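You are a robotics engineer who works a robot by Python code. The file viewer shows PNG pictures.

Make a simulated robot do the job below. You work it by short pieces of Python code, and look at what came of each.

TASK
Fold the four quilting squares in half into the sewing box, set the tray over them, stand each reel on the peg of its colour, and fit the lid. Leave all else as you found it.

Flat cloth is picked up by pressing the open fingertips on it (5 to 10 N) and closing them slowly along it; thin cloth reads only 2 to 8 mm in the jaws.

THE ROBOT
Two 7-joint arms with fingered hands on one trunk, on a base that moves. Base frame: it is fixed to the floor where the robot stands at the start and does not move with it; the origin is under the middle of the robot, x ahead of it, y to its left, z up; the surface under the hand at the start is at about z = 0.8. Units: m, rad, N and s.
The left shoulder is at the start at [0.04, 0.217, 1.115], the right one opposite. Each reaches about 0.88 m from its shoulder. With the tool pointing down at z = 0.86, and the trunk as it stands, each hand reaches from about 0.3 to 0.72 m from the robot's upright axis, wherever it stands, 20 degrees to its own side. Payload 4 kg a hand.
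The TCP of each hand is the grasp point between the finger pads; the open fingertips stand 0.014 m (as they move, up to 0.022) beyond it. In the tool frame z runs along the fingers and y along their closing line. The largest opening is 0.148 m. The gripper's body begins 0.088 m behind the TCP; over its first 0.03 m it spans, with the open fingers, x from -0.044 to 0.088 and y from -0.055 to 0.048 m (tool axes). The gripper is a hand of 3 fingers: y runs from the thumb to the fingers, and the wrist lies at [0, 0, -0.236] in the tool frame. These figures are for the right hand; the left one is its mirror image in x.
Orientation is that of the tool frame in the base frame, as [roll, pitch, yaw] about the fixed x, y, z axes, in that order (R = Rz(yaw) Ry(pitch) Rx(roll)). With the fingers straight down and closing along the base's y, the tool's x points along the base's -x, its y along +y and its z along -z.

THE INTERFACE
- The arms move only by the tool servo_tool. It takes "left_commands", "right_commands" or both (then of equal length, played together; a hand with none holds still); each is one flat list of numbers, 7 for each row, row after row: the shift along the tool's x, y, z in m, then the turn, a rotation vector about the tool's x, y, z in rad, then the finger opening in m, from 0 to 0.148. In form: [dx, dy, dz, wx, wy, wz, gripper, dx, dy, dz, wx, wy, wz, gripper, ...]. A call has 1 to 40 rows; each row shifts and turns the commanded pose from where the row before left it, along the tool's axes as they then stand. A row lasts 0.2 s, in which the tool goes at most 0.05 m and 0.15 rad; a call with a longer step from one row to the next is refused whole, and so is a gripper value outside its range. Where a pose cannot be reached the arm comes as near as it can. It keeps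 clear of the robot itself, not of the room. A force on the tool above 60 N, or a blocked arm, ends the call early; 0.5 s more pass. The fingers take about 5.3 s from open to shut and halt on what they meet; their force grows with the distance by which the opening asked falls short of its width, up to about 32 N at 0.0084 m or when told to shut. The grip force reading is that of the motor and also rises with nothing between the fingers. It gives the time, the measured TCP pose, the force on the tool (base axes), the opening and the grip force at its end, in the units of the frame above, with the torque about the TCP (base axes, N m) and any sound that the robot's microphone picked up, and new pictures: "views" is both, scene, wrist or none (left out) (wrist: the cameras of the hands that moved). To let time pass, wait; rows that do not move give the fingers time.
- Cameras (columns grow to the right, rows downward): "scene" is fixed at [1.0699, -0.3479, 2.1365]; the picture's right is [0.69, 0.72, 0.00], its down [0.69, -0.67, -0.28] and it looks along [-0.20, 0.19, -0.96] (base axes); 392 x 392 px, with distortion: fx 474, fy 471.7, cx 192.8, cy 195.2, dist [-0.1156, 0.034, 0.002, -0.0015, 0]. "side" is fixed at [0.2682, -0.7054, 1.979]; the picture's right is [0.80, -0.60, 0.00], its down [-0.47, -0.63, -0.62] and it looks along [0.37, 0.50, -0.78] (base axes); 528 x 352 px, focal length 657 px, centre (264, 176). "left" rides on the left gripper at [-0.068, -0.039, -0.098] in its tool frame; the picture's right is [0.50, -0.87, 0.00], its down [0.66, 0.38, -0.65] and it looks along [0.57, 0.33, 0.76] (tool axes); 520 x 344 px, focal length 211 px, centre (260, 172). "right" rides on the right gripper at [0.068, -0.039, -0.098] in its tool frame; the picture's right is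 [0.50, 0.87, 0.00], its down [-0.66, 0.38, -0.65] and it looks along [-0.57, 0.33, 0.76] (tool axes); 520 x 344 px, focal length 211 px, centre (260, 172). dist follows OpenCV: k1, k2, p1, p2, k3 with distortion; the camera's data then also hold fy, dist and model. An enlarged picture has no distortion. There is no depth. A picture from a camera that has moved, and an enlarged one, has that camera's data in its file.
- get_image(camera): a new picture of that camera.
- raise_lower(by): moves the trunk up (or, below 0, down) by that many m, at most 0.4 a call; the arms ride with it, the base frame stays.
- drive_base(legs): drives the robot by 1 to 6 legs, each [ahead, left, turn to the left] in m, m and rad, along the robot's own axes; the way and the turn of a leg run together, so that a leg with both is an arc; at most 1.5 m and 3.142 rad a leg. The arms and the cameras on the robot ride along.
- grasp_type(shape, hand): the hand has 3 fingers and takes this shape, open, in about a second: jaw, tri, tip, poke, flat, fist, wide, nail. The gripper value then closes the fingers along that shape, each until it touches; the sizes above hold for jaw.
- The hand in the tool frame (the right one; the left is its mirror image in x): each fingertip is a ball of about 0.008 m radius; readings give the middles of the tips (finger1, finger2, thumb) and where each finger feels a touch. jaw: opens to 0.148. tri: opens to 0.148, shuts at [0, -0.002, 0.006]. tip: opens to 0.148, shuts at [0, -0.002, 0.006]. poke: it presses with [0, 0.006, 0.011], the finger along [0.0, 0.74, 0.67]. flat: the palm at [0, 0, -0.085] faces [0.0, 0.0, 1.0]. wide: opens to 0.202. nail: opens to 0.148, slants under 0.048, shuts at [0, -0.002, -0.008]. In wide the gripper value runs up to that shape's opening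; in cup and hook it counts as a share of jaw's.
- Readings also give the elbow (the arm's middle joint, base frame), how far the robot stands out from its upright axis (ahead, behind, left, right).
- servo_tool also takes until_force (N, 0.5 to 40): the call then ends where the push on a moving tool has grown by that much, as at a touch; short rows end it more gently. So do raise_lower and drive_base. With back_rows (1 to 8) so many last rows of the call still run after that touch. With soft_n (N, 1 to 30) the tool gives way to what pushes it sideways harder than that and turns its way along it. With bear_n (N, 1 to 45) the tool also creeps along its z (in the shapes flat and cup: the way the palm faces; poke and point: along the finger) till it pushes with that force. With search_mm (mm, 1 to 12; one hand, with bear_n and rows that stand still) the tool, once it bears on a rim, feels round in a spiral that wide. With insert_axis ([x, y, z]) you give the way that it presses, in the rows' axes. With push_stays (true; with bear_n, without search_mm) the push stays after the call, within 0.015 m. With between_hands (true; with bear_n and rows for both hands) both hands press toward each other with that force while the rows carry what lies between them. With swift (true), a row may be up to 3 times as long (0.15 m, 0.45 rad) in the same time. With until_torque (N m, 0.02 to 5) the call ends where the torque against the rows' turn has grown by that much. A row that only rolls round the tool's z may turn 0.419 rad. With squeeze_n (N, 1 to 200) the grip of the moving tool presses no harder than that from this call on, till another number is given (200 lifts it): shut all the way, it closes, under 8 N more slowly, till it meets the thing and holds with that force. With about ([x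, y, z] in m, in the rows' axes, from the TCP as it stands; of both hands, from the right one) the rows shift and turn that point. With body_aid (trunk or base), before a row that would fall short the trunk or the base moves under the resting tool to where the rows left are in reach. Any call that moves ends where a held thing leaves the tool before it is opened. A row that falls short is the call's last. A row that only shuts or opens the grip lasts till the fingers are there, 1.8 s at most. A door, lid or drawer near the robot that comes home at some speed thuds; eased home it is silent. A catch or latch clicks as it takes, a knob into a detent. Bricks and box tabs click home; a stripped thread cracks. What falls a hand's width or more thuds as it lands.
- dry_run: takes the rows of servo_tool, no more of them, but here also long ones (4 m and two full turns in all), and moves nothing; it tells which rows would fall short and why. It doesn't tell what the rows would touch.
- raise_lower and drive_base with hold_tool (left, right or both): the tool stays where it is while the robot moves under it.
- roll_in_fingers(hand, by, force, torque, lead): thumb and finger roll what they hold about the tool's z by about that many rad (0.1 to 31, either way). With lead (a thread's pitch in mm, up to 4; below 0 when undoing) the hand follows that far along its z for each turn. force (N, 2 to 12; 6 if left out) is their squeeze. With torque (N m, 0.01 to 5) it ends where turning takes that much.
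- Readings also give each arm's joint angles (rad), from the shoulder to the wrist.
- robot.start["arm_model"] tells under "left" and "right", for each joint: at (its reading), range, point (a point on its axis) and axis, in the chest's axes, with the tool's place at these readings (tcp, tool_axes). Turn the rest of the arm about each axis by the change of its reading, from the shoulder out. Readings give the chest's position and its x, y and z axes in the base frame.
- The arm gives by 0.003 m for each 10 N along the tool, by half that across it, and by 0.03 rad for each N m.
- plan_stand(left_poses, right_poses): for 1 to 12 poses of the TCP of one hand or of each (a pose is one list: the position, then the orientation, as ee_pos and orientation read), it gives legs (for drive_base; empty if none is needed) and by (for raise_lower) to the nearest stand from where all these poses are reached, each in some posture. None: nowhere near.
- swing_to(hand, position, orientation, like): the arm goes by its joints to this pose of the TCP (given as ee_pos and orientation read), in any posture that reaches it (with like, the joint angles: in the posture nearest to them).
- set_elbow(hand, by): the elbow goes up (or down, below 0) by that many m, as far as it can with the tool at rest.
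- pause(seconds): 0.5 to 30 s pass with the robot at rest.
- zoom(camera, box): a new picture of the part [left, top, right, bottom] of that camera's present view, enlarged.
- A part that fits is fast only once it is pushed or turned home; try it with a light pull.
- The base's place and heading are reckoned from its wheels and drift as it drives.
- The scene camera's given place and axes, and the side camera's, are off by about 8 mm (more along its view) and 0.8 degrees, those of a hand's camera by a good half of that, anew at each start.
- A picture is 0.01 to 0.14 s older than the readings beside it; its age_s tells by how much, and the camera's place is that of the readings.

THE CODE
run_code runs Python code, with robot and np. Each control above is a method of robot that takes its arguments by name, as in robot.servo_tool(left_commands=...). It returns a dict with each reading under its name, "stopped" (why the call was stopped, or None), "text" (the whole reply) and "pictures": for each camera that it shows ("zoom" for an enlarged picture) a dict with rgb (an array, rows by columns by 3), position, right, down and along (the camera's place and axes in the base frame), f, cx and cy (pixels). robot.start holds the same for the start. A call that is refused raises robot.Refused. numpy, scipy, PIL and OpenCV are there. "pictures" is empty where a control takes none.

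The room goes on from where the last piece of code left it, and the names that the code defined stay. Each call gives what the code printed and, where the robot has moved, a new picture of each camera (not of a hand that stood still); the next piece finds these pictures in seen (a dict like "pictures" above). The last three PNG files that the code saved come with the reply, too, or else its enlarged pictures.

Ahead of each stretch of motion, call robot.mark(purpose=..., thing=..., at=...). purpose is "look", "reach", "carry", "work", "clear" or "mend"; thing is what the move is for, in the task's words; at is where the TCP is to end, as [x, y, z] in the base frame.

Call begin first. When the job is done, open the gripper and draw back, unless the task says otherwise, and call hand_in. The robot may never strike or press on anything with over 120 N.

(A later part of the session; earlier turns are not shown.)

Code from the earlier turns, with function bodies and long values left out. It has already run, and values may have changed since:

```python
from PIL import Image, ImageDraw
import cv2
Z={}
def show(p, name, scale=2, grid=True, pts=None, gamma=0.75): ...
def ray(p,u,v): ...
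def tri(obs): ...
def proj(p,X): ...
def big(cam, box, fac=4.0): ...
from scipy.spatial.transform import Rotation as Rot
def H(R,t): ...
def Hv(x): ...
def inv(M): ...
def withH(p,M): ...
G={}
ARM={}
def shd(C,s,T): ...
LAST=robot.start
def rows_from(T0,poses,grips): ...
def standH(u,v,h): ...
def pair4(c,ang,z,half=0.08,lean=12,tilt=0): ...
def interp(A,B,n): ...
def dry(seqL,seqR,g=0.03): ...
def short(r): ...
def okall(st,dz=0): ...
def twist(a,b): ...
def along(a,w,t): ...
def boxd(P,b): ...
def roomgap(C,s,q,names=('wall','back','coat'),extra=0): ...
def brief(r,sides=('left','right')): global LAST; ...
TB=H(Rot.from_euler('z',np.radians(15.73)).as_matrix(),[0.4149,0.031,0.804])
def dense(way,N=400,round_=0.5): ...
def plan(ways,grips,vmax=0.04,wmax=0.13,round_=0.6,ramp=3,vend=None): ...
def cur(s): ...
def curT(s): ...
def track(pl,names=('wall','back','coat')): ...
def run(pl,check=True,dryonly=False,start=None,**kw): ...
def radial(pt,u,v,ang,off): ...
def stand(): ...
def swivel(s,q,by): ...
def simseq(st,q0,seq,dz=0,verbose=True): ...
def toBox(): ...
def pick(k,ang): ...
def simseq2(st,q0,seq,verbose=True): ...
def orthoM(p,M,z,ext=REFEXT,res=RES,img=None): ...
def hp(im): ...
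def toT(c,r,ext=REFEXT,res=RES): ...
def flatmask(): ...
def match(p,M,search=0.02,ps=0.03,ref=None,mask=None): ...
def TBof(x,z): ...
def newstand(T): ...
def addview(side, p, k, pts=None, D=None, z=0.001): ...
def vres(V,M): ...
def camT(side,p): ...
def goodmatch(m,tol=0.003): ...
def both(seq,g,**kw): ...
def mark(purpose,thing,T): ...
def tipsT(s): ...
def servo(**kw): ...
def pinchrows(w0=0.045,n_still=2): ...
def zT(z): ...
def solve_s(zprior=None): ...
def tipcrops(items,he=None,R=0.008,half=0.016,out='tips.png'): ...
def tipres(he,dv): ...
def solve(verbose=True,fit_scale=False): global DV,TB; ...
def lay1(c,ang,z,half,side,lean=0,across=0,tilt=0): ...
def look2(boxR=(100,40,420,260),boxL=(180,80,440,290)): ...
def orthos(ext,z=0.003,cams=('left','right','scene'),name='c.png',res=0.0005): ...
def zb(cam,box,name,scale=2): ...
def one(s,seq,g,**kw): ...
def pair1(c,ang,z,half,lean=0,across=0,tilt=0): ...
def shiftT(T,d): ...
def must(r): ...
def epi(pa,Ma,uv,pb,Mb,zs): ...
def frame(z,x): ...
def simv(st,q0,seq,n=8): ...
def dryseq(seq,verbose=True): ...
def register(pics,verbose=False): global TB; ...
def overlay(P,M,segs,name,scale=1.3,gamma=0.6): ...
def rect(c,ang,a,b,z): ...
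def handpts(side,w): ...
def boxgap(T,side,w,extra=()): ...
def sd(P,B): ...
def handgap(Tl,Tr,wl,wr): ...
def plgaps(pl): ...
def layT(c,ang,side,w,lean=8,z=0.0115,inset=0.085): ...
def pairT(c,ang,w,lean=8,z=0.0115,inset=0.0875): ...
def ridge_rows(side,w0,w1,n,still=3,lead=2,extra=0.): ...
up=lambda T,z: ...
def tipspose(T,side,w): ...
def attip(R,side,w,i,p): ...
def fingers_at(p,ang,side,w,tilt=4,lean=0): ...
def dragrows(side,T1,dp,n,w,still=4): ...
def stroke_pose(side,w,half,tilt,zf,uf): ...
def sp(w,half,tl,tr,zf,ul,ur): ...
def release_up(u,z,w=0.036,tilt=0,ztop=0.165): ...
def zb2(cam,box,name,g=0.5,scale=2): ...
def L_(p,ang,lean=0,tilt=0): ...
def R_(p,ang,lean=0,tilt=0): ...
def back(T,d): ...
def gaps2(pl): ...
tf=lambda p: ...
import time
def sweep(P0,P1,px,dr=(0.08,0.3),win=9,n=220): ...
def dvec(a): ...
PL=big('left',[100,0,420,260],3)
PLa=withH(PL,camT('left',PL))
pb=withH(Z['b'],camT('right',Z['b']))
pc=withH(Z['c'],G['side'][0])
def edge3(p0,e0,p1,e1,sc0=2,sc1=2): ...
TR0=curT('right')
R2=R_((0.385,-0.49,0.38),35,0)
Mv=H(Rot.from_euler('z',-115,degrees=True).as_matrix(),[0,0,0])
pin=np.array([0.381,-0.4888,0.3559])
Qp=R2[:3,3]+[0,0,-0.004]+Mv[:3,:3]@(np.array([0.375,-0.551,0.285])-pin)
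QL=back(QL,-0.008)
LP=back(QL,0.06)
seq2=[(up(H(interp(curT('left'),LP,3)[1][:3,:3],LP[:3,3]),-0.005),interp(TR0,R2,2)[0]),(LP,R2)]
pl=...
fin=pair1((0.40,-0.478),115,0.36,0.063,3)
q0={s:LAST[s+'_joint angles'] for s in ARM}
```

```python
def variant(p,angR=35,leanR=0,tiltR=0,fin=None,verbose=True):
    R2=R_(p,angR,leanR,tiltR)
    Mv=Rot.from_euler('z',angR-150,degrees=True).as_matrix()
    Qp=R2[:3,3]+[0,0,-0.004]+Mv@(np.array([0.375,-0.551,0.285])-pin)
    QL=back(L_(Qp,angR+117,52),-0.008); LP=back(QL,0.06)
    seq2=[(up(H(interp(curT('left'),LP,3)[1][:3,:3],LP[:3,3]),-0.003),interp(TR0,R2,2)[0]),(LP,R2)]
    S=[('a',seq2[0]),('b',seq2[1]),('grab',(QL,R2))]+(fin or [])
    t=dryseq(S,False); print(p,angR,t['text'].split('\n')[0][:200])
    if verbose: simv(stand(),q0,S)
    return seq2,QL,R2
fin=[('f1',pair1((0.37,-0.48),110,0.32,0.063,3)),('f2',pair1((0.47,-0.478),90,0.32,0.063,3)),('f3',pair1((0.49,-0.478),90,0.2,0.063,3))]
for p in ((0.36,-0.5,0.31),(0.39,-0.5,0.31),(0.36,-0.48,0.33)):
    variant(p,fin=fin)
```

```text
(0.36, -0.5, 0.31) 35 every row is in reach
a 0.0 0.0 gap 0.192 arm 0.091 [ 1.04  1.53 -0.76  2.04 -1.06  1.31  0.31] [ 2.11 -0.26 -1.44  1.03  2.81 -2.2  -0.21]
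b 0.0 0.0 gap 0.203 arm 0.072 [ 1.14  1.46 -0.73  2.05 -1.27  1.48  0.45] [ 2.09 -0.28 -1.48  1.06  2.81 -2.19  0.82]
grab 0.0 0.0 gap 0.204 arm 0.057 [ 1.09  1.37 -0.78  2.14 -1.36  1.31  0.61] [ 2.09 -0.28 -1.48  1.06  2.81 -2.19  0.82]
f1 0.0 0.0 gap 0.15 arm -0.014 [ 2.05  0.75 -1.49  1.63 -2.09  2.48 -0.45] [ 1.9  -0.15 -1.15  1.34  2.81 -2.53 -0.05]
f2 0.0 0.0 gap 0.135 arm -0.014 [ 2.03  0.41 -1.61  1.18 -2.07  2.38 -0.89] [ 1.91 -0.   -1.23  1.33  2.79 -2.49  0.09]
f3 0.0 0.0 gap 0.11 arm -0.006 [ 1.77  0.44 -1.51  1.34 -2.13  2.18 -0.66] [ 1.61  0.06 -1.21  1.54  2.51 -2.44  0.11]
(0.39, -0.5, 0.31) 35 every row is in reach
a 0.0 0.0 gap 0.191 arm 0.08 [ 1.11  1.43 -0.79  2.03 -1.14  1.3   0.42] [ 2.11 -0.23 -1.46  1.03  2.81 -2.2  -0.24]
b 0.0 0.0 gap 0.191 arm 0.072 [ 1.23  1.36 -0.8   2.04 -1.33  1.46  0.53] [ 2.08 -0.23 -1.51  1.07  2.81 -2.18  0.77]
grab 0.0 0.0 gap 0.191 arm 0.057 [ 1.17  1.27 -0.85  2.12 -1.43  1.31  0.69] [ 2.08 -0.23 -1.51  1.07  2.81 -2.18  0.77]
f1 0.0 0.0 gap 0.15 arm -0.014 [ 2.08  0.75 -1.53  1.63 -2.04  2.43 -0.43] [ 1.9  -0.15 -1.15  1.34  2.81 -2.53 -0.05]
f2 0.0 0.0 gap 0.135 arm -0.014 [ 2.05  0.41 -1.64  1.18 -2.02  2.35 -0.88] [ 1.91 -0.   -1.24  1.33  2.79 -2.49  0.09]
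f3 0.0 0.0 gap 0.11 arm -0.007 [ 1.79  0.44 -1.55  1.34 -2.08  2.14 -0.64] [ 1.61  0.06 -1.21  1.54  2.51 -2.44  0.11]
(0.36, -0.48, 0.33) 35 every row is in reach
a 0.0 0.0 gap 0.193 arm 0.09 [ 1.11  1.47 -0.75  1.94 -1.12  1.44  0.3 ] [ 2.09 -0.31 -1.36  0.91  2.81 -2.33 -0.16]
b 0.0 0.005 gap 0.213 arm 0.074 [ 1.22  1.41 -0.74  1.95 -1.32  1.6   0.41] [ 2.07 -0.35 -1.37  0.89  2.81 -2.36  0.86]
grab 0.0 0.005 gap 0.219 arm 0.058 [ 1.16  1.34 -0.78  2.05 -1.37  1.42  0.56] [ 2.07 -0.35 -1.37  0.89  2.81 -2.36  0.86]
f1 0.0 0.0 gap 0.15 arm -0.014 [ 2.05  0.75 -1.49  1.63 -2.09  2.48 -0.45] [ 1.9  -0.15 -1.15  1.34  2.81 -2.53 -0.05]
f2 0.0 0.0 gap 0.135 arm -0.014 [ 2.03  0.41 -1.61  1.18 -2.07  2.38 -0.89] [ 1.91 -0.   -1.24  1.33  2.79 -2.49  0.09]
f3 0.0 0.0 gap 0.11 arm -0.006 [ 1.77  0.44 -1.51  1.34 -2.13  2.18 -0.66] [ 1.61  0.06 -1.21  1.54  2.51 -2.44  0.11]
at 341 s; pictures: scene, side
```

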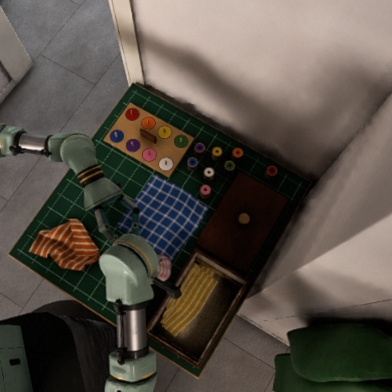

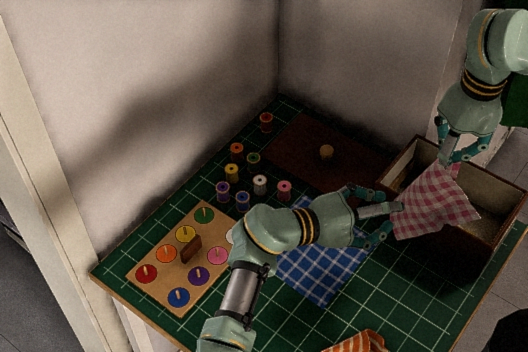

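```python
seq2,QL,R2=variant((0.36,-0.49,0.32),verbose=False)
pl=plan({s:[cur(s)]+[TB@x[i] for x in seq2] for i,s in enumerate(('left','right'))},{'left':0.04,'right':0.0},vmax=0.025,wmax=0.12)
gaps2(pl)
mark('reach','pink quilting square',seq2[-1][0])
r=must(run(pl))
zb2('left',[110,0,410,260],'a',scale=2); zb2('right',[130,30,390,260],'b',scale=2)
C=withH(robot.start['pictures']['side'],G['side'][0]); c=proj(C,[0.33,-0.47,0.24]); zb2('side',[c[0]-75,c[1]-50,c[0]+75,c[1]+50],'c',scale=2)
```

```text
(0.36, -0.49, 0.32) 35 every row is in reach
arm gap 0.072 hand gap 0.0501 box {'left': (0.1829, '-u'), 'right': (0.1945, 'back')} room {'left': {'coat': 0.437, 'back': 0.333, 'wall': 0.304}, 'right': {'coat': 0.201, 'back': 0.195, 'wall': 0.447}} rows 19
19 rows
t 347.9 stopped: None | robot [0.8848, -0.801, 1.099]
  left pos [ 0.8079 -0.3247  1.078 ] F [-1.0, -0.7, -1.1] T [0.02, -0.22, 0.16] w 0.0394 gf 0.1 q [1.173, 1.438, -0.731, 2.018, -1.281, 1.515, 0.443] elb [0.421, -0.438, 1.1069]
  right pos [ 0.9088 -0.3494  1.1202] F [0.7, 0.2, 0.2] T [-0.03, 0.11, 0.02] w 0.0086 gf 15.0 q [2.157, -0.295, -1.564, 1.012, 2.866, -2.129, 0.723] elb [1.103, -0.549, 1.301]
  >> left joints allow a turn about the tool's z of: [3.316, -2.443]
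  >> right joints allow a turn about the tool's z of: [2.269, -4.363]
  >> stops so far: 1
at 349 s; pictures: scene, right, left, side, a.png, b.png, c.png
```

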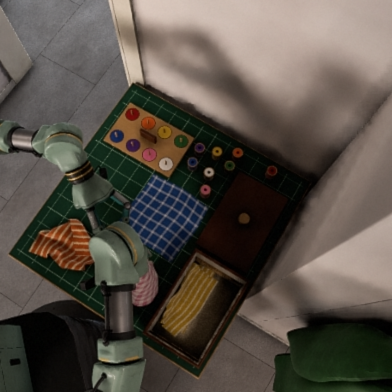

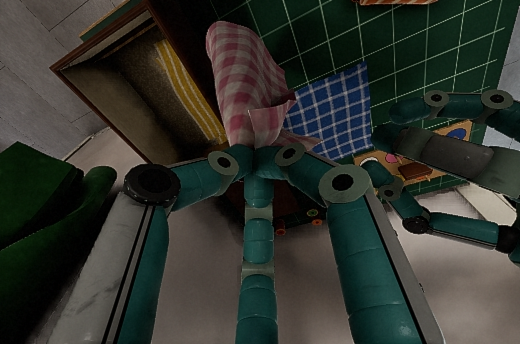

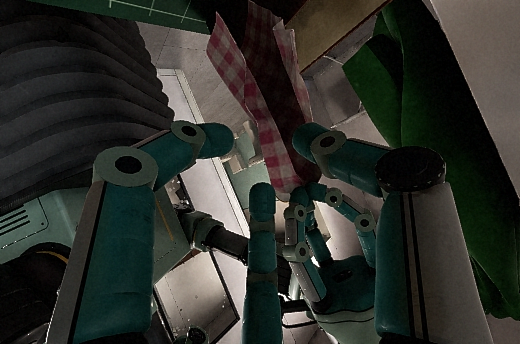

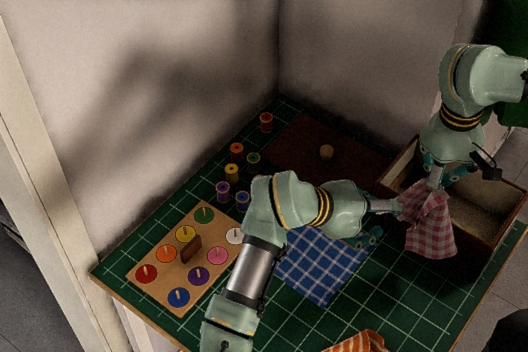

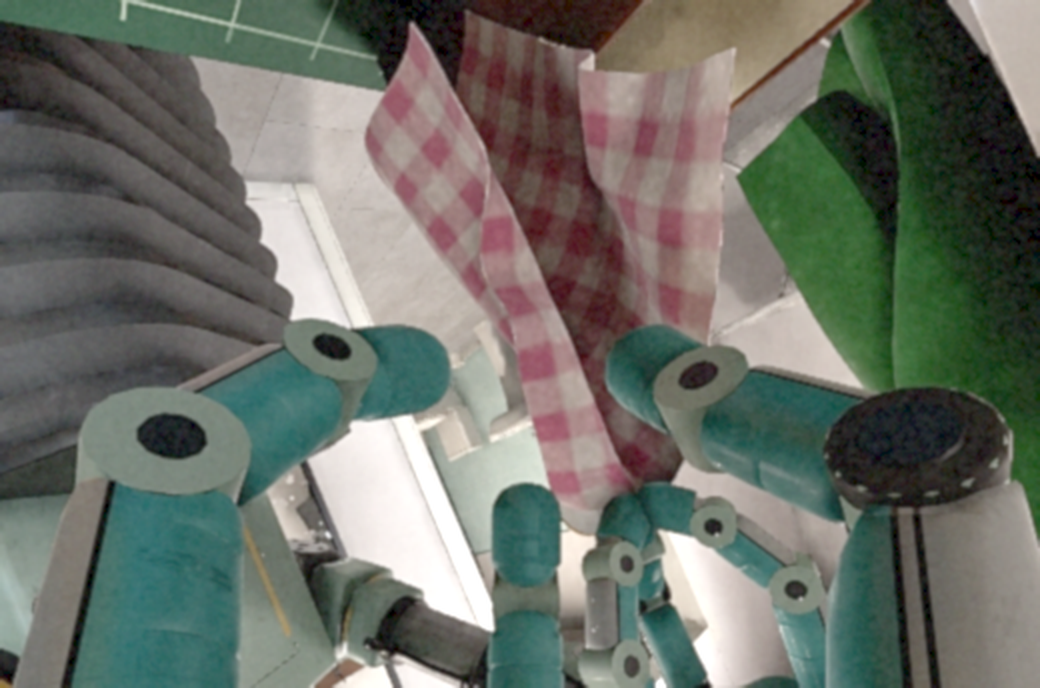

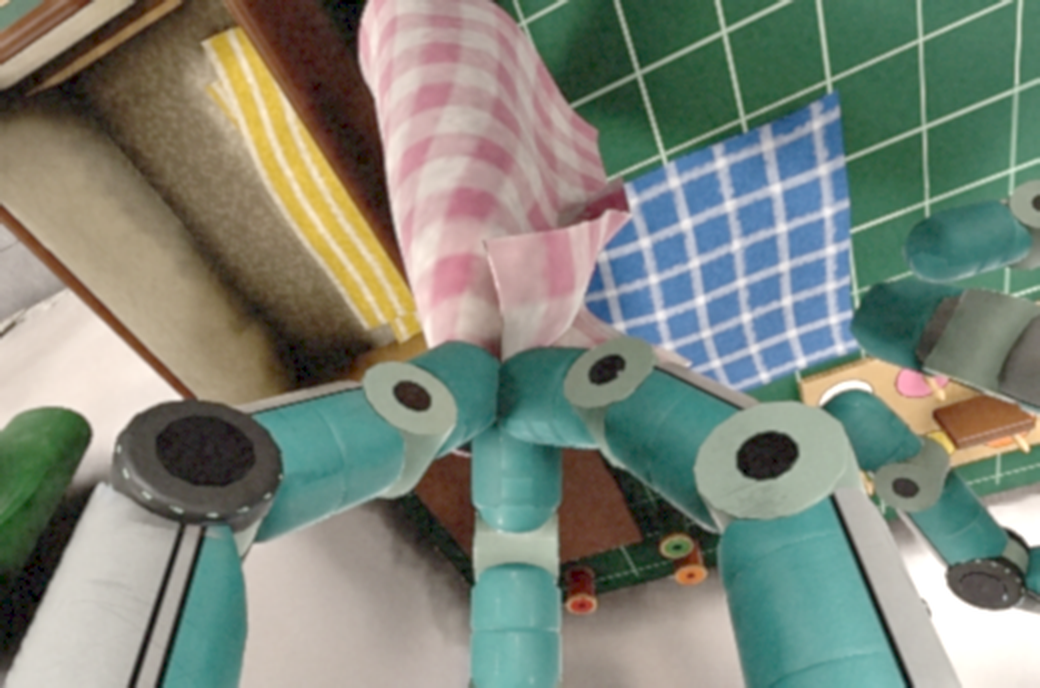

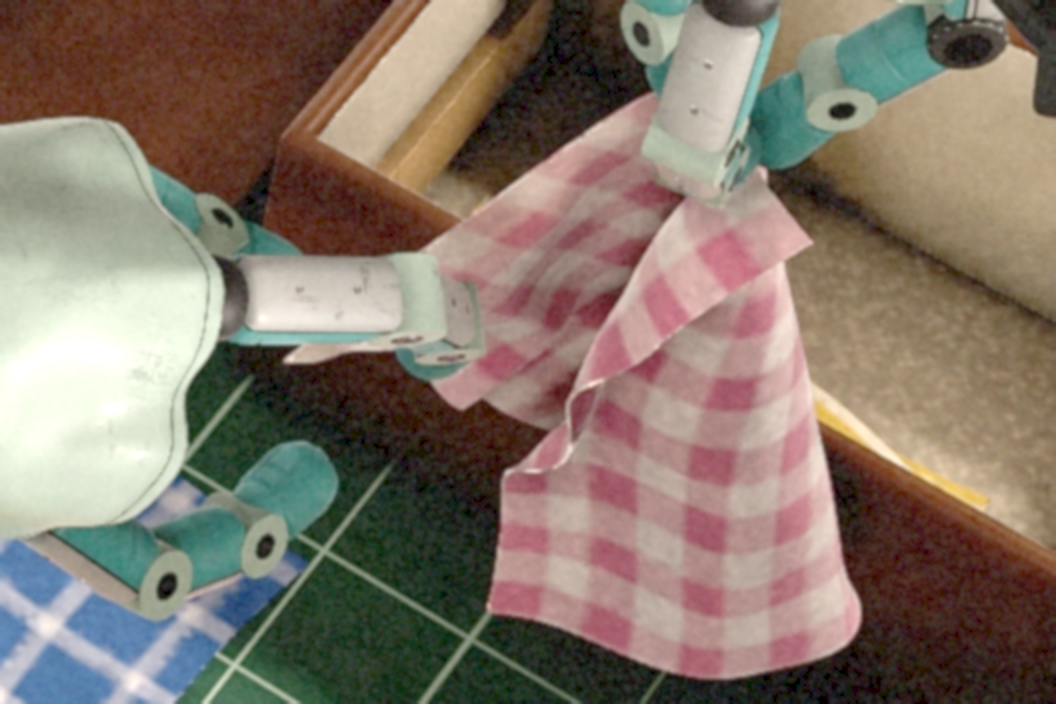

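```python
pa=withH(Z['a'],camT('left',Z['a'])); pc=withH(Z['c'],G['side'][0])
print('B',tri([(pa,367.5,23.5),(pc,142.5,181)]))
print('D',tri([(pa,206,11),(pc,244,305)]))
print('bump',tri([(pa,296,26),(pc,231,204)]),tri([(pa,291,34),(pc,231,204)]))
EE=edge3(pa,[(735,47),(729,110),(725,170),(722,235),(716,290),(710,338)],pc,[(285,362),(350,305),(420,250),(490,198),(560,150),(650,95)])
print(np.cumsum(np.linalg.norm(np.diff(EE,axis=0),axis=1)))
print(np.round(tipsT('right').mean(0),4))
```

```text
B (array([ 0.3263, -0.4018,  0.2041]), [0.0146, 0.0146])
D (array([ 0.3338, -0.4782,  0.123 ]), [0.0, 0.0])
bump (array([ 0.3682, -0.4437,  0.1562]), [0.0051, 0.0051]) (array([ 0.3632, -0.4458,  0.1617]), [0.0039, 0.0039])
[735.  47.] [557. 152.] [ 0.4561 -0.4235  0.1524] 0.0
[729. 110.] [582. 136.] [ 0.4465 -0.4321  0.1763] 0.0
[725. 170.] [616. 116.] [ 0.441  -0.4411  0.1982] 0.0
[722. 235.] [650.  95.] [ 0.4331 -0.4501  0.2229] 0.0004
[716. 290.] [650.  95.] [ 0.4159 -0.4547  0.2448] 0.001
[710. 338.] [650.  95.] [ 0.4019 -0.4586  0.2625] 0.0012
[0.0272 0.0515 0.0789 0.1071 0.1301]
[ 0.361  -0.4919  0.3163]
at 349 s; pictures: none, as the robot has not moved
```

```python
def epi(p0,pts,p1,name,dr=(0.06,0.3),scale=2,sc0=2,g=0.5):
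    im=cv2.GaussianBlur(p1['rgb'],(0,0),0.8).astype(float); im=(255*np.clip(im/max(np.percentile(im,99),40),0,1)**g).astype(np.uint8)
    im=cv2.resize(im,None,fx=scale,fy=scale,interpolation=cv2.INTER_CUBIC)
    for k,e in enumerate(pts):
        o,d=ray(p0,e[0]/sc0,e[1]/sc0)
        for t in np.arange(dr[0],dr[1],0.01):
            X=o+d*t; uv=np.array(proj(p1,X))*scale
            if np.all(np.abs(uv)<3000):
                cv2.circle(im,tuple(int(x) for x in uv),2,[(0,255,255),(255,255,0),(0,255,0),(255,128,0),(0,128,255),(255,255,255)][k%6],-1)
                if abs(t*100%5)<1e-3 or abs(t*100%5-5)<1e-3: cv2.putText(im,f'{k}:{t:.2f}',(int(uv[0])+3,int(uv[1])-3),0,0.4,(255,255,255))
    Image.fromarray(im).save(name+'.png')
pb=withH(Z['b'],camT('right',Z['b']))
pts=[(735,47),(722,235),(710,338),(592,52),(467,12)]
epi(pa,pts,pc,'c'); epi(pa,pts,pb,'b')
C=withH(robot.start['pictures']['scene'],G['scene'][0]); c=proj(C,[0.33,-0.44,0.22])
p=robot.zoom(camera='scene',box=[c[0]-40,c[1]-40,c[0]+40,c[1]+40])['pictures']['zoom']; ps=withH(p,G['scene'][0]); epi(pa,pts,ps,'a',scale=2.2)
```

```text
at 352 s; pictures: c.png, b.png, a.png
```

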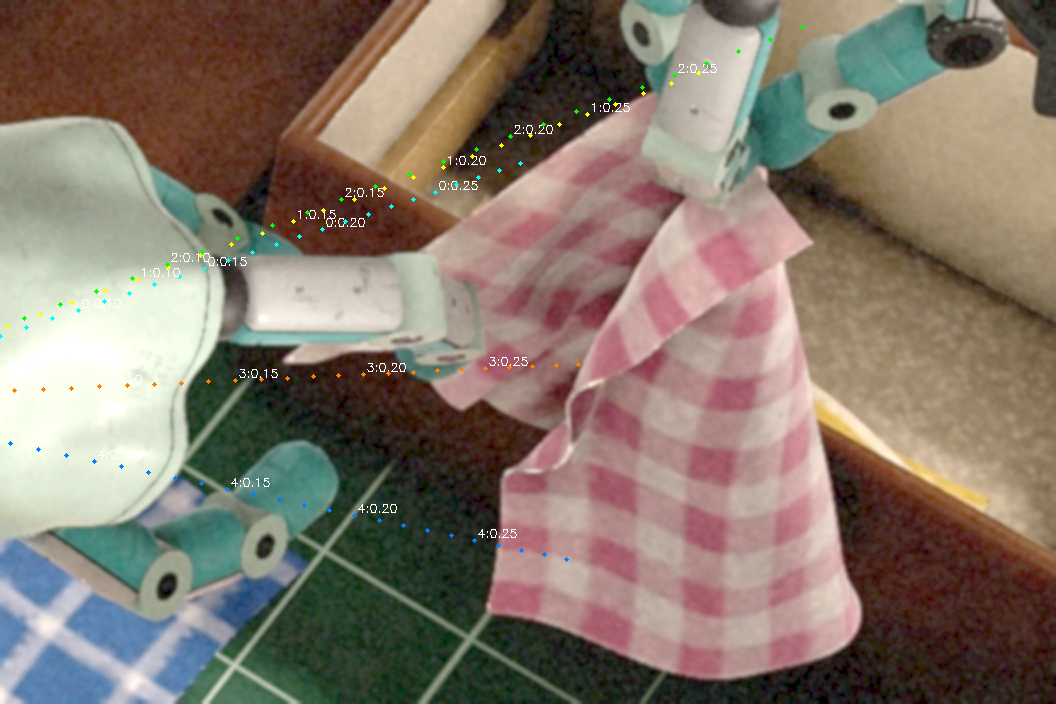

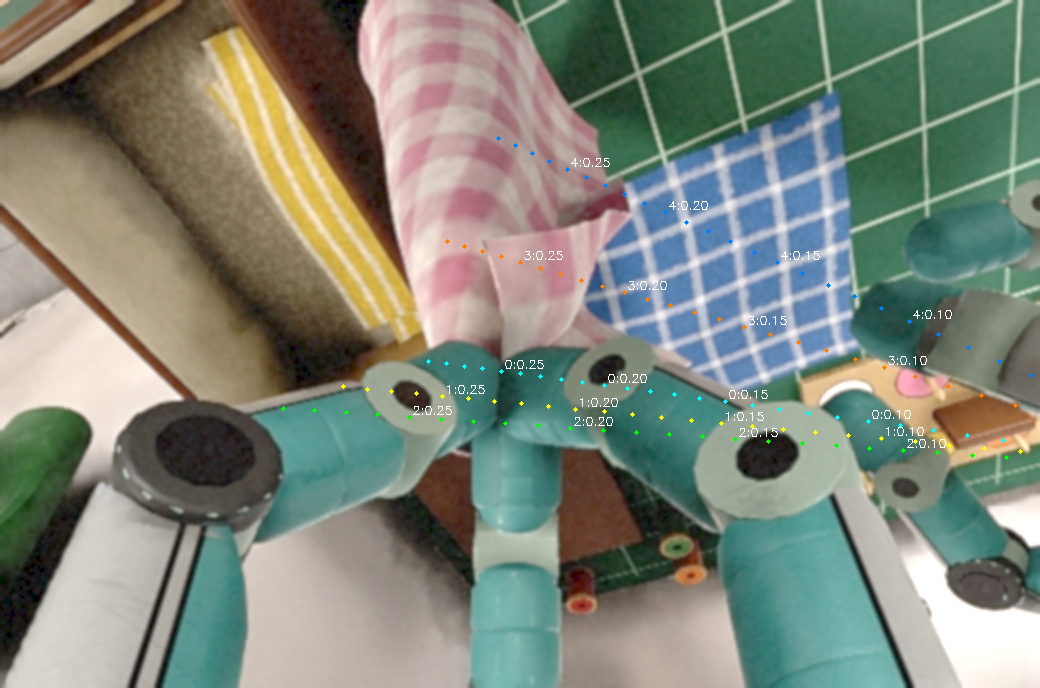

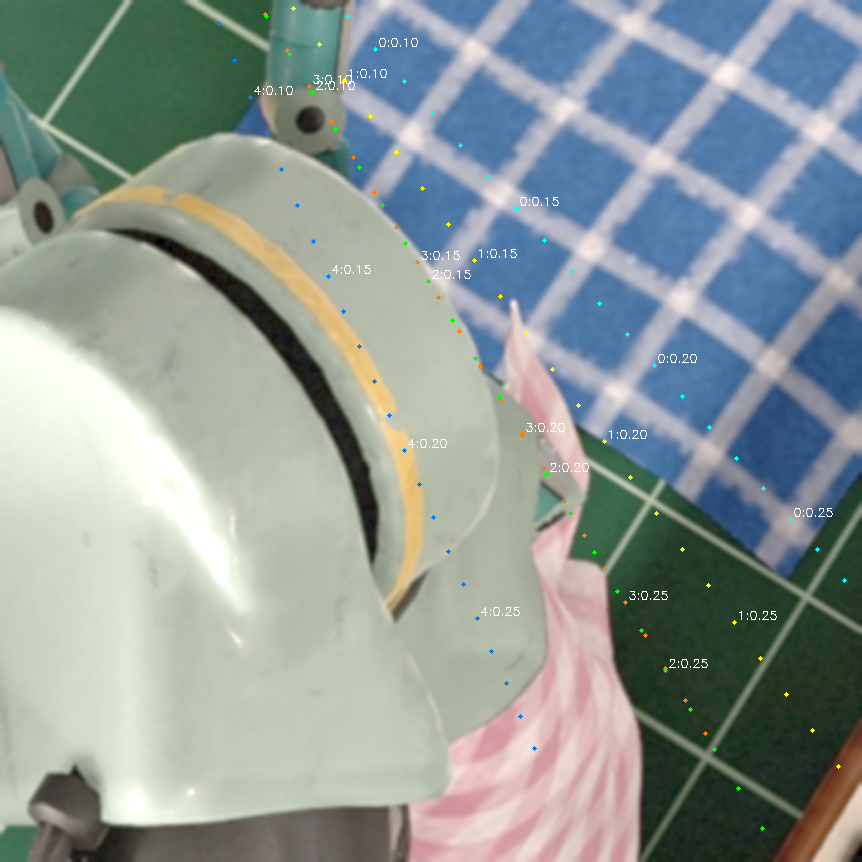

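```python
zb2('left',[110,0,410,260],'a',scale=2)
C=withH(robot.start['pictures']['scene'],G['scene'][0]); c=proj(C,[0.33,-0.44,0.22]); zb2('scene',[c[0]-40,c[1]-40,c[0]+40,c[1]+40],'b',scale=2)
C=withH(robot.start['pictures']['side'],G['side'][0]); c=proj(C,[0.33,-0.47,0.24]); zb2('side',[c[0]-75,c[1]-50,c[0]+75,c[1]+50],'c',scale=2)
```

```text
at 355 s; pictures: a.png, b.png, c.png
```

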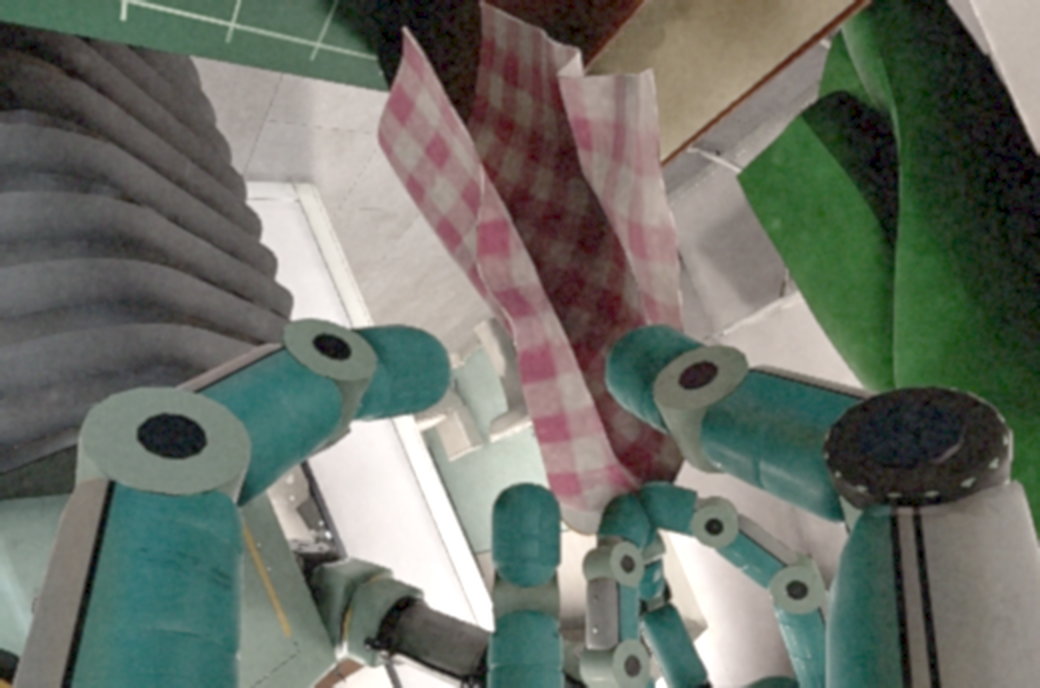

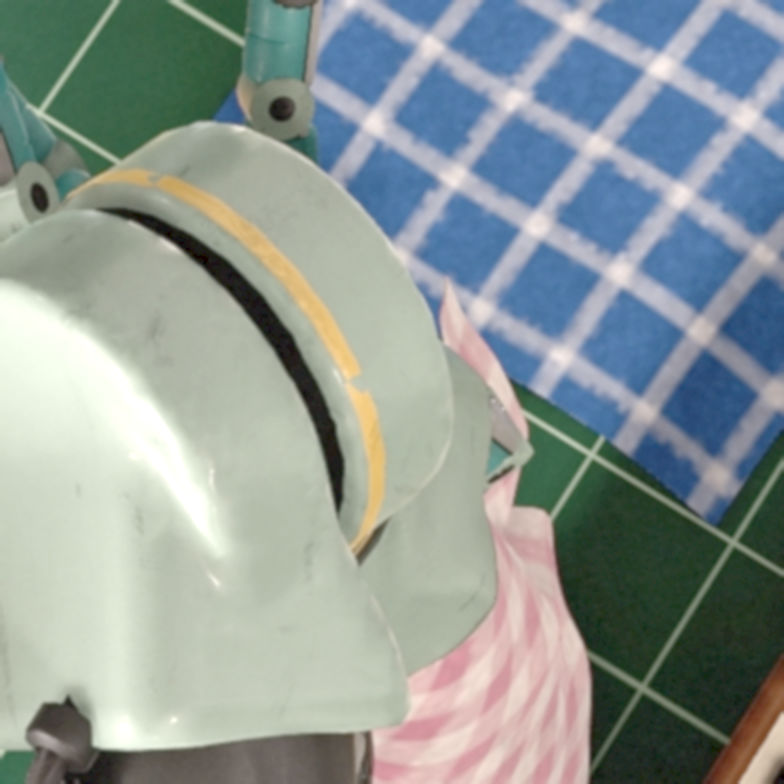

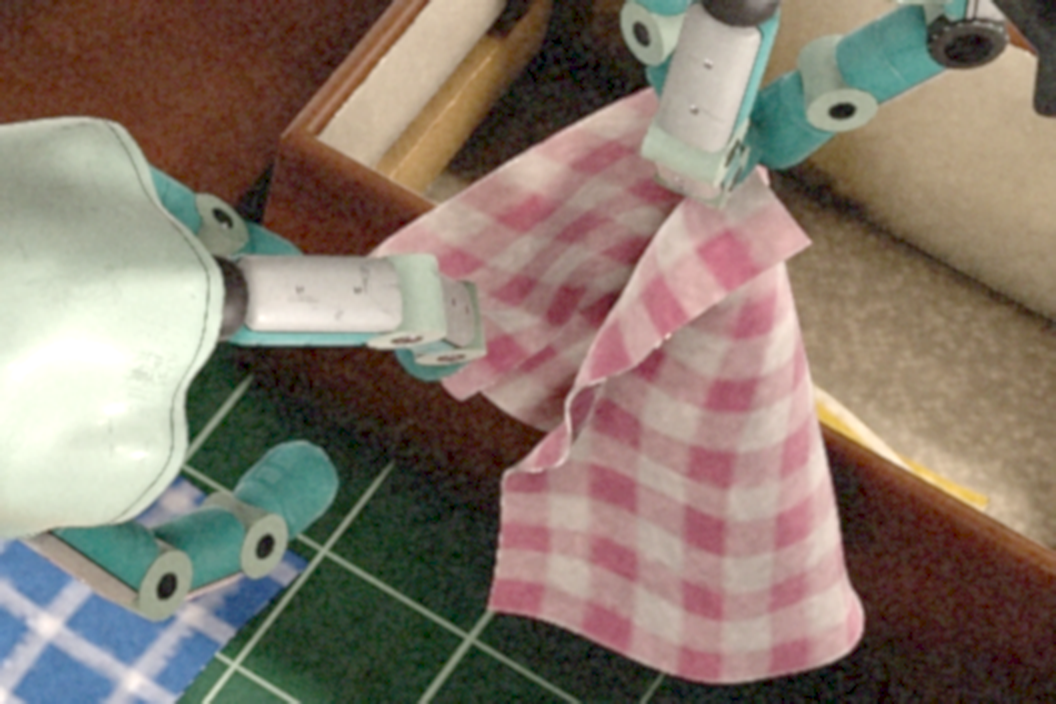

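```python
r=robot.pause(seconds=5); LAST=r
ims=[]
for i in range(4):
    p=robot.zoom(camera='left',box=[210,0,410,132])['pictures']['zoom']; im=p['rgb'].astype(float); ims.append((255*np.clip(im/np.percentile(im,99),0,1)**0.5).astype(np.uint8)); time.sleep(0.17)
Image.fromarray(np.vstack([np.hstack(ims[:2]),np.hstack(ims[2:])])).save('d.png')
zb2('left',[110,0,410,260],'a',scale=2)
C=withH(robot.start['pictures']['scene'],G['scene'][0]); c=proj(C,[0.33,-0.44,0.22]); zb2('scene',[c[0]-40,c[1]-40,c[0]+40,c[1]+40],'b',scale=2)
C=withH(robot.start['pictures']['side'],G['side'][0]); c=proj(C,[0.33,-0.47,0.24]); zb2('side',[c[0]-75,c[1]-50,c[0]+75,c[1]+50],'c',scale=2)
Image.open('d.png').save('d.png')
```

```text
at 365 s; pictures: scene, side, b.png, c.png, d.png
```

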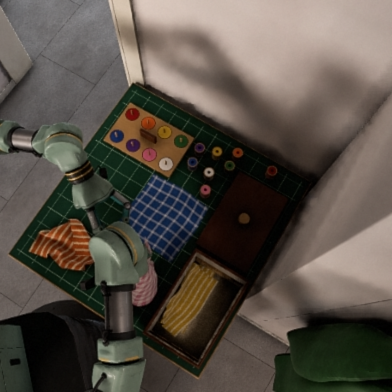

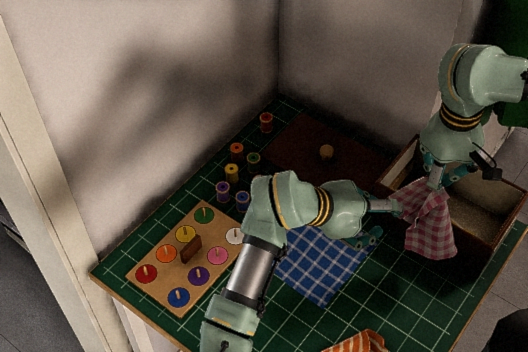

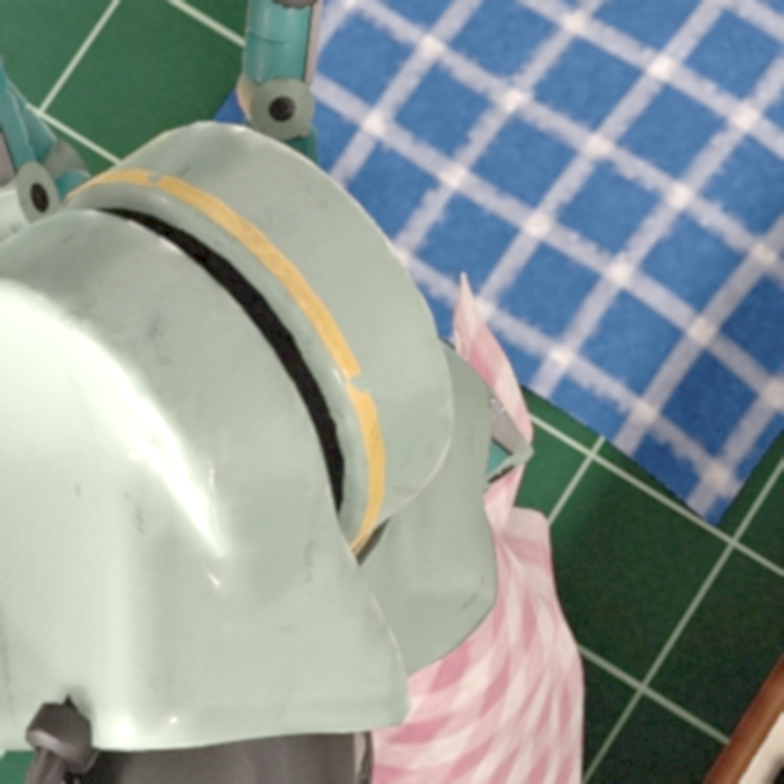

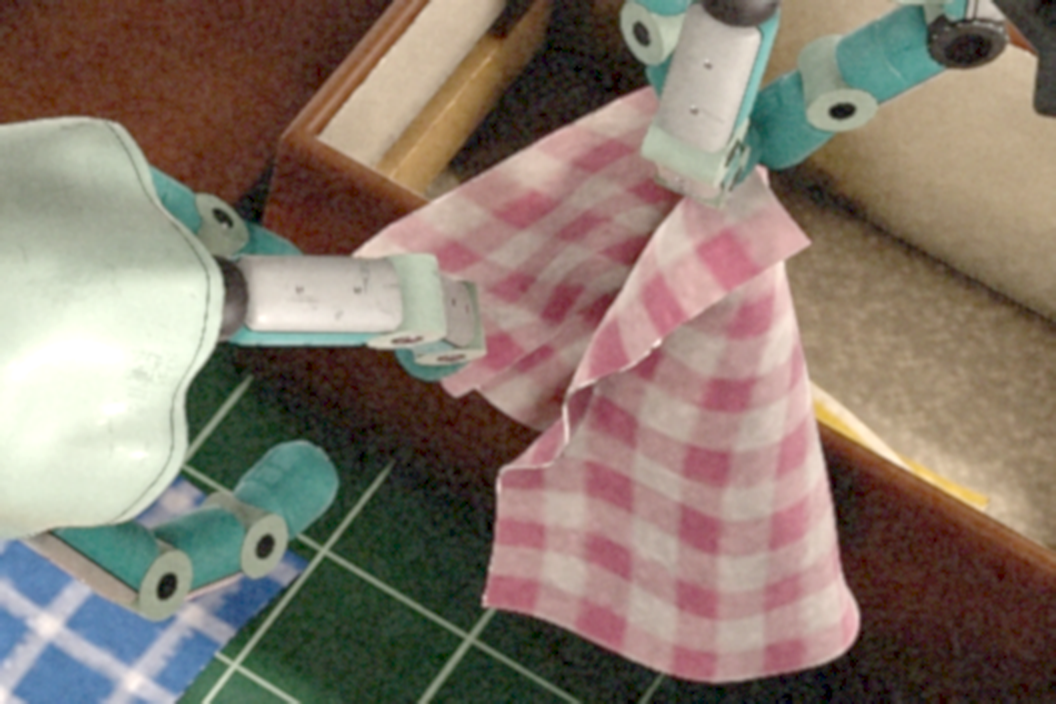

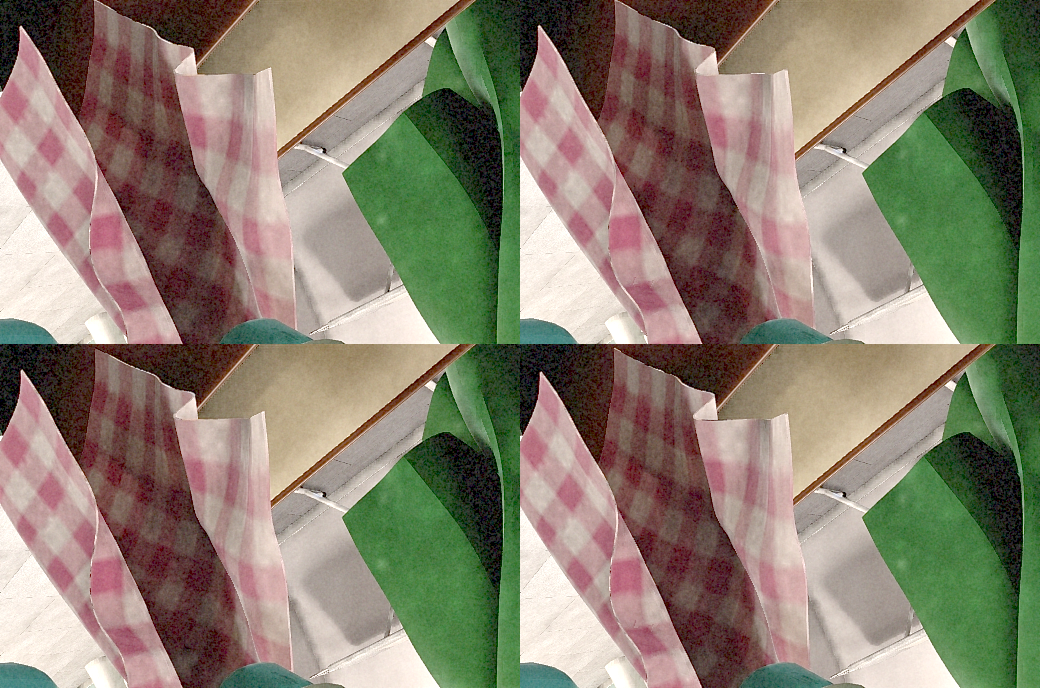

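```python
pd=withH(p,camT('left',p)); pc=withH(Z['c'],G['side'][0]); ps=withH(Z['b'],G['scene'][0])
Bp,e=tri([(pd,270,68),(ps,464/2,271/2)]); print('B',Bp,e, np.array(proj(pc,Bp))*2)
EE=edge3(pd,[(270,68),(272,120),(276,170),(286,215),(293,260),(295,320)],pc,[(290,315),(355,252),(420,210),(490,170),(560,130),(650,88)],sc0=1)
print(np.cumsum(np.linalg.norm(np.diff(EE,axis=0),axis=1)))
EE2=edge3(pd,[(270,68),(272,120),(276,170),(286,215),(293,260),(295,320)],ps,[(464,271),(472,305),(490,335),(515,375),(531,425)],sc0=1)
print('bump',tri([(pd,176,75),(pc,228,198)]),tri([(pd,194,48),(pc,228,198)]))
```

```text
B [ 0.3257 -0.4042  0.2062] [0.0005, 0.0005] [272.8077 309.7575]
[270.  68.] [298. 307.] [ 0.3334 -0.4077  0.2019] 0.0001
[272. 120.] [314. 291.] [ 0.3319 -0.4117  0.2138] 0.0
[276. 170.] [331. 276.] [ 0.3306 -0.4155  0.2255] 0.0001
[286. 215.] [360. 248.] [ 0.3351 -0.4198  0.2357] 0.0001
[293. 260.] [409. 217.] [ 0.3439 -0.4271  0.2455] 0.0
[295. 320.] [464. 185.] [ 0.3493 -0.4367  0.2609] 0.0
[0.0126 0.025  0.037  0.052  0.0709]
[270.  68.] [466. 281.] [ 0.3276 -0.4055  0.2051] 0.0
[272. 120.] [516. 379.] [ 0.3523 -0.4201  0.2044] 0.0
[276. 170.] [531. 425.] [ 0.3631 -0.4292  0.2132] 0.0004
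[286. 215.] [531. 425.] [ 0.3648 -0.4315  0.227 ] 0.0015
[293. 260.] [531. 425.] [ 0.3663 -0.4343  0.2409] 0.0031
[295. 320.] [530. 423.] [ 0.3671 -0.4387  0.2592] 0.0064
bump (array([ 0.3585, -0.4462,  0.1662]), [0.0, 0.0]) (array([ 0.3673, -0.4426,  0.1566]), [0.0021, 0.0021])
at 365 s; pictures: none, as the robot has not moved
```

```python
print([np.round(np.array(proj(ps,x))*2) for x in EE])
def gripat(side,edgept,ang,lean,depth):
    T=(L_ if side=='left' else R_)(edgept,ang,lean); return H(T[:3,:3],np.array(edgept)+(depth-0.006)*T[:3,2]+0.002*T[:3,1])
QL=gripat('left',(0.3355,-0.4205,0.236),134,53,0.013)
print(handgap(QL,curT('right'),0.03,0), np.round(tipspose(back(QL,0.035),'left',0.036),3))
pl=one('left',[back(QL,0.06),back(QL,0.033)],[0.04,0.038,0.036],vmax=0.02,ramp=2)
gaps2(pl)
mark('reach','pink quilting square',QL)
r=must(run(pl))
zb2('left',[160,20,360,200],'a',scale=2)
C=withH(robot.start['pictures']['scene'],G['scene'][0]); c=proj(C,[0.33,-0.42,0.22]); zb2('scene',[c[0]-33,c[1]-33,c[0]+33,c[1]+33],'b',scale=2)
C=withH(robot.start['pictures']['side'],G['side'][0]); c=proj(C,[0.33,-0.43,0.24]); zb2('side',[c[0]-50,c[1]-33,c[0]+50,c[1]+33],'c',scale=2)
```

```text
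[array([482., 302.]), array([464., 304.]), array([447., 304.]), array([449., 321.]), array([458., 356.]), array([450., 390.])]
0.0483 [[ 0.303 -0.409  0.231]
 [ 0.322 -0.428  0.267]
 [ 0.341 -0.391  0.249]]
arm gap 0.072 hand gap 0.0495 box {'left': (0.1543, '-u')} room {'left': {'coat': 0.41, 'back': 0.302, 'wall': 0.229}} rows 6
6 rows
t 366.5 stopped: None | robot [0.8848, -0.801, 1.099]
  left pos [ 0.8472 -0.2797  1.053 ] F [-0.5, -0.4, -0.5] T [-0.03, -0.08, 0.13] w 0.0362 gf 0.0 q [1.265, 1.134, -0.845, 1.663, -1.449, 1.878, -0.003] elb [0.501, -0.365, 1.079]
  >> left joints allow a turn about the tool's z of: [2.967, -2.967]
  >> stops so far: 1
at 367 s; pictures: scene, left, side, a.png, b.png, c.png
```

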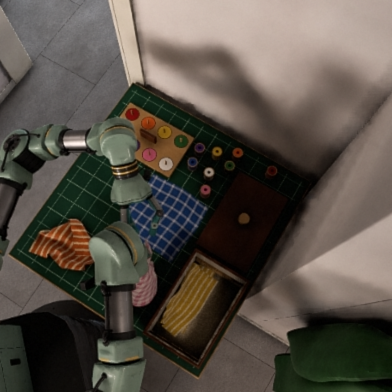

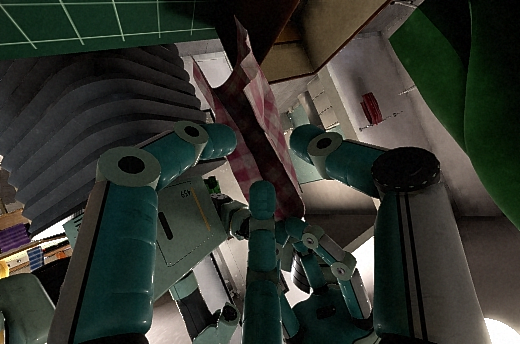

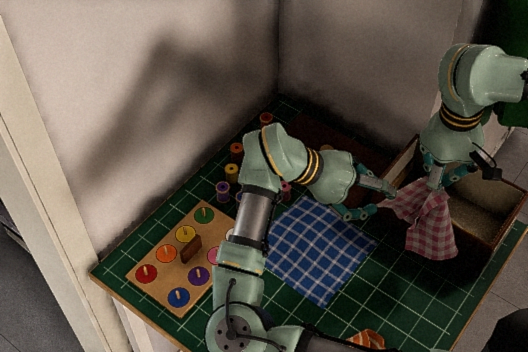

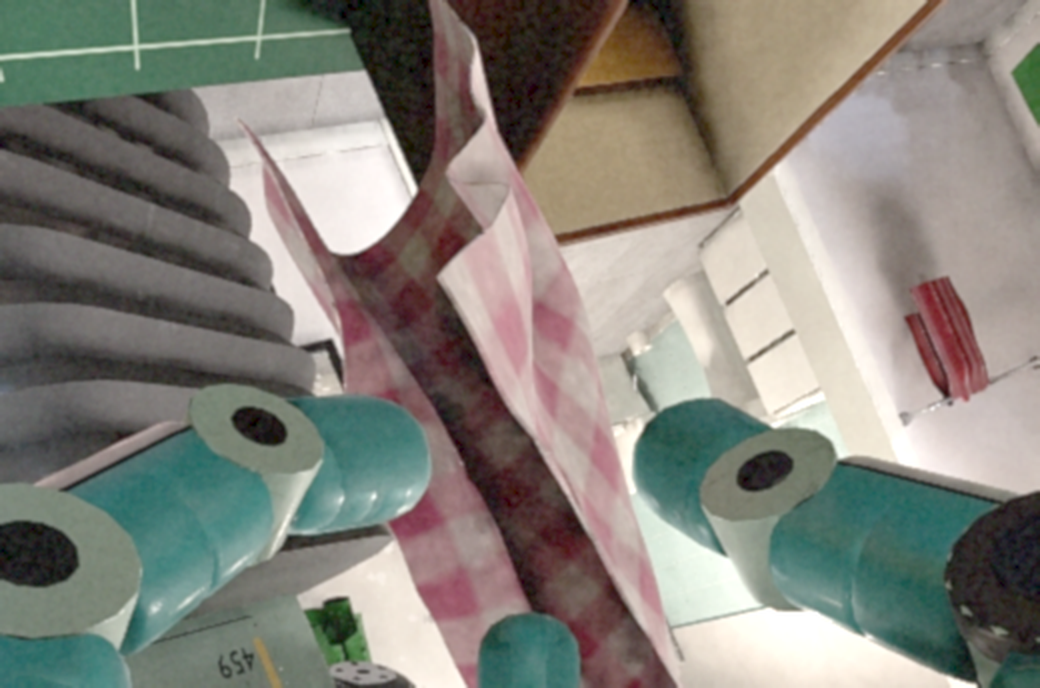

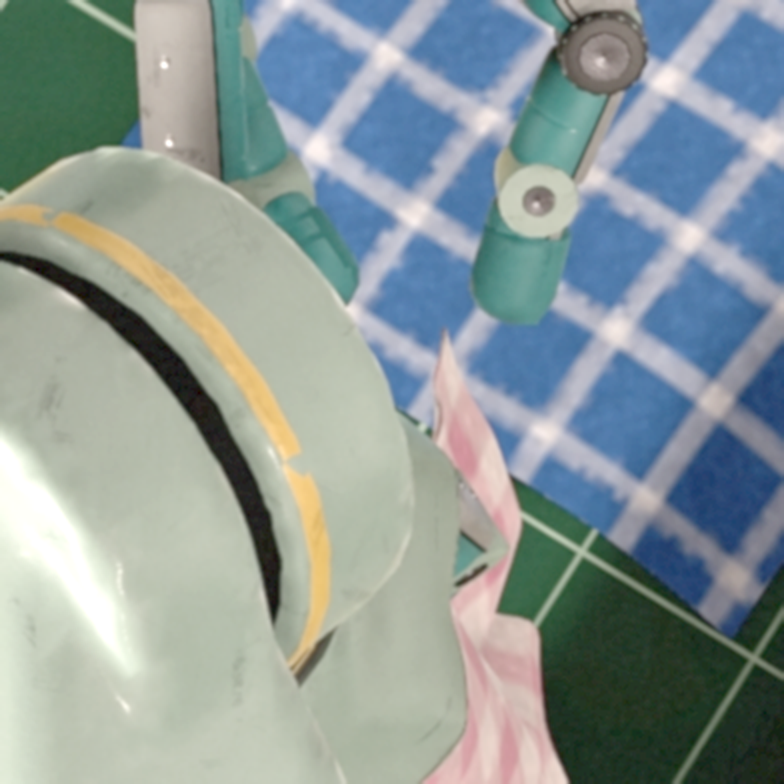

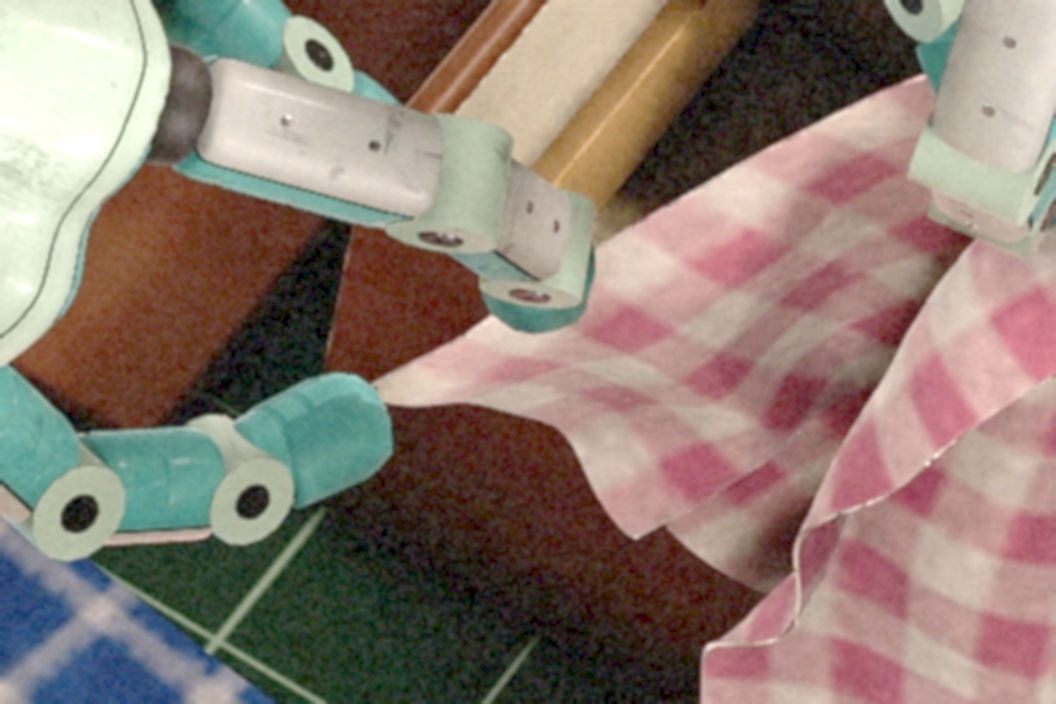

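```python
pa=withH(Z['a'],camT('left',Z['a'])); pc=withH(Z['c'],G['side'][0]); ps=withH(Z['b'],G['scene'][0])
print('B',tri([(pa,219,139),(ps,444/2,328/2)]),tri([(pa,219,139),(pd,270,68)]))
ea=[(438,278),(462,320),(490,378),(520,420),(545,462),(575,515),(605,565),(640,625)]
EE=edge3(pa,ea,pc,[(330,408),(378,380),(490,316),(600,245),(700,188),(800,130),(922,75)])
print(np.cumsum(np.linalg.norm(np.diff(EE,axis=0),axis=1)))
EE2=edge3(pa,ea,pd,[(270,68),(272,120),(276,170),(286,215),(293,260),(295,320)],sc1=1)
print(np.round((inv(QL)@np.c_[EE,np.ones(len(EE))].T).T[:,:3],4))
```

```text
B (array([ 0.3263, -0.4034,  0.2067]), [0.0032, 0.0032]) (array([ 0.3228, -0.4036,  0.2077]), [0.0, 0.0])
[438. 278.] [330. 408.] [ 0.3215 -0.4012  0.2087] 0.0
[462. 320.] [362. 389.] [ 0.3244 -0.405   0.2142] 0.0
[490. 378.] [406. 364.] [ 0.3278 -0.4104  0.2223] 0.0
[520. 420.] [453. 337.] [ 0.3327 -0.4155  0.229 ] 0.0
[545. 462.] [499. 310.] [ 0.337  -0.4208  0.2362] 0.0001
[575. 515.] [554. 275.] [ 0.3418 -0.4268  0.2463] 0.0001
[605. 565.] [621. 233.] [ 0.3479 -0.4341  0.2571] 0.0
[640. 625.] [717. 178.] [ 0.3562 -0.4446  0.2718] 0.0
[0.0072 0.0175 0.0273 0.0372 0.0499 0.0643 0.0842]
[438. 278.] [270.  68.] [ 0.3228 -0.4036  0.2077] 0.0
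[462. 320.] [271. 103.] [ 0.3259 -0.4078  0.213 ] 0.0001
[490. 378.] [274. 149.] [ 0.3293 -0.4131  0.2214] 0.0001
[520. 420.] [279. 185.] [ 0.3339 -0.4176  0.2284] 0.0001
[545. 462.] [287. 219.] [ 0.337  -0.4208  0.2362] 0.0
[575. 515.] [293. 262.] [ 0.3416 -0.4263  0.2465] 0.0001
[605. 565.] [294. 305.] [ 0.3479 -0.4341  0.257 ] 0.0001
[640. 625.] [295. 320.] [ 0.3477 -0.4339  0.2659] 0.0049
[[-0.036  -0.0053 -0.0094]
 [-0.0288 -0.0048 -0.0089]
 [-0.0185 -0.0035 -0.0088]
 [-0.0089 -0.0035 -0.0072]
 [ 0.0009 -0.0029 -0.0062]
 [ 0.0136 -0.0021 -0.0061]
 [ 0.0279 -0.0015 -0.0051]
 [ 0.0477 -0.0002 -0.0033]]
at 367 s; pictures: none, as the robot has not moved
```

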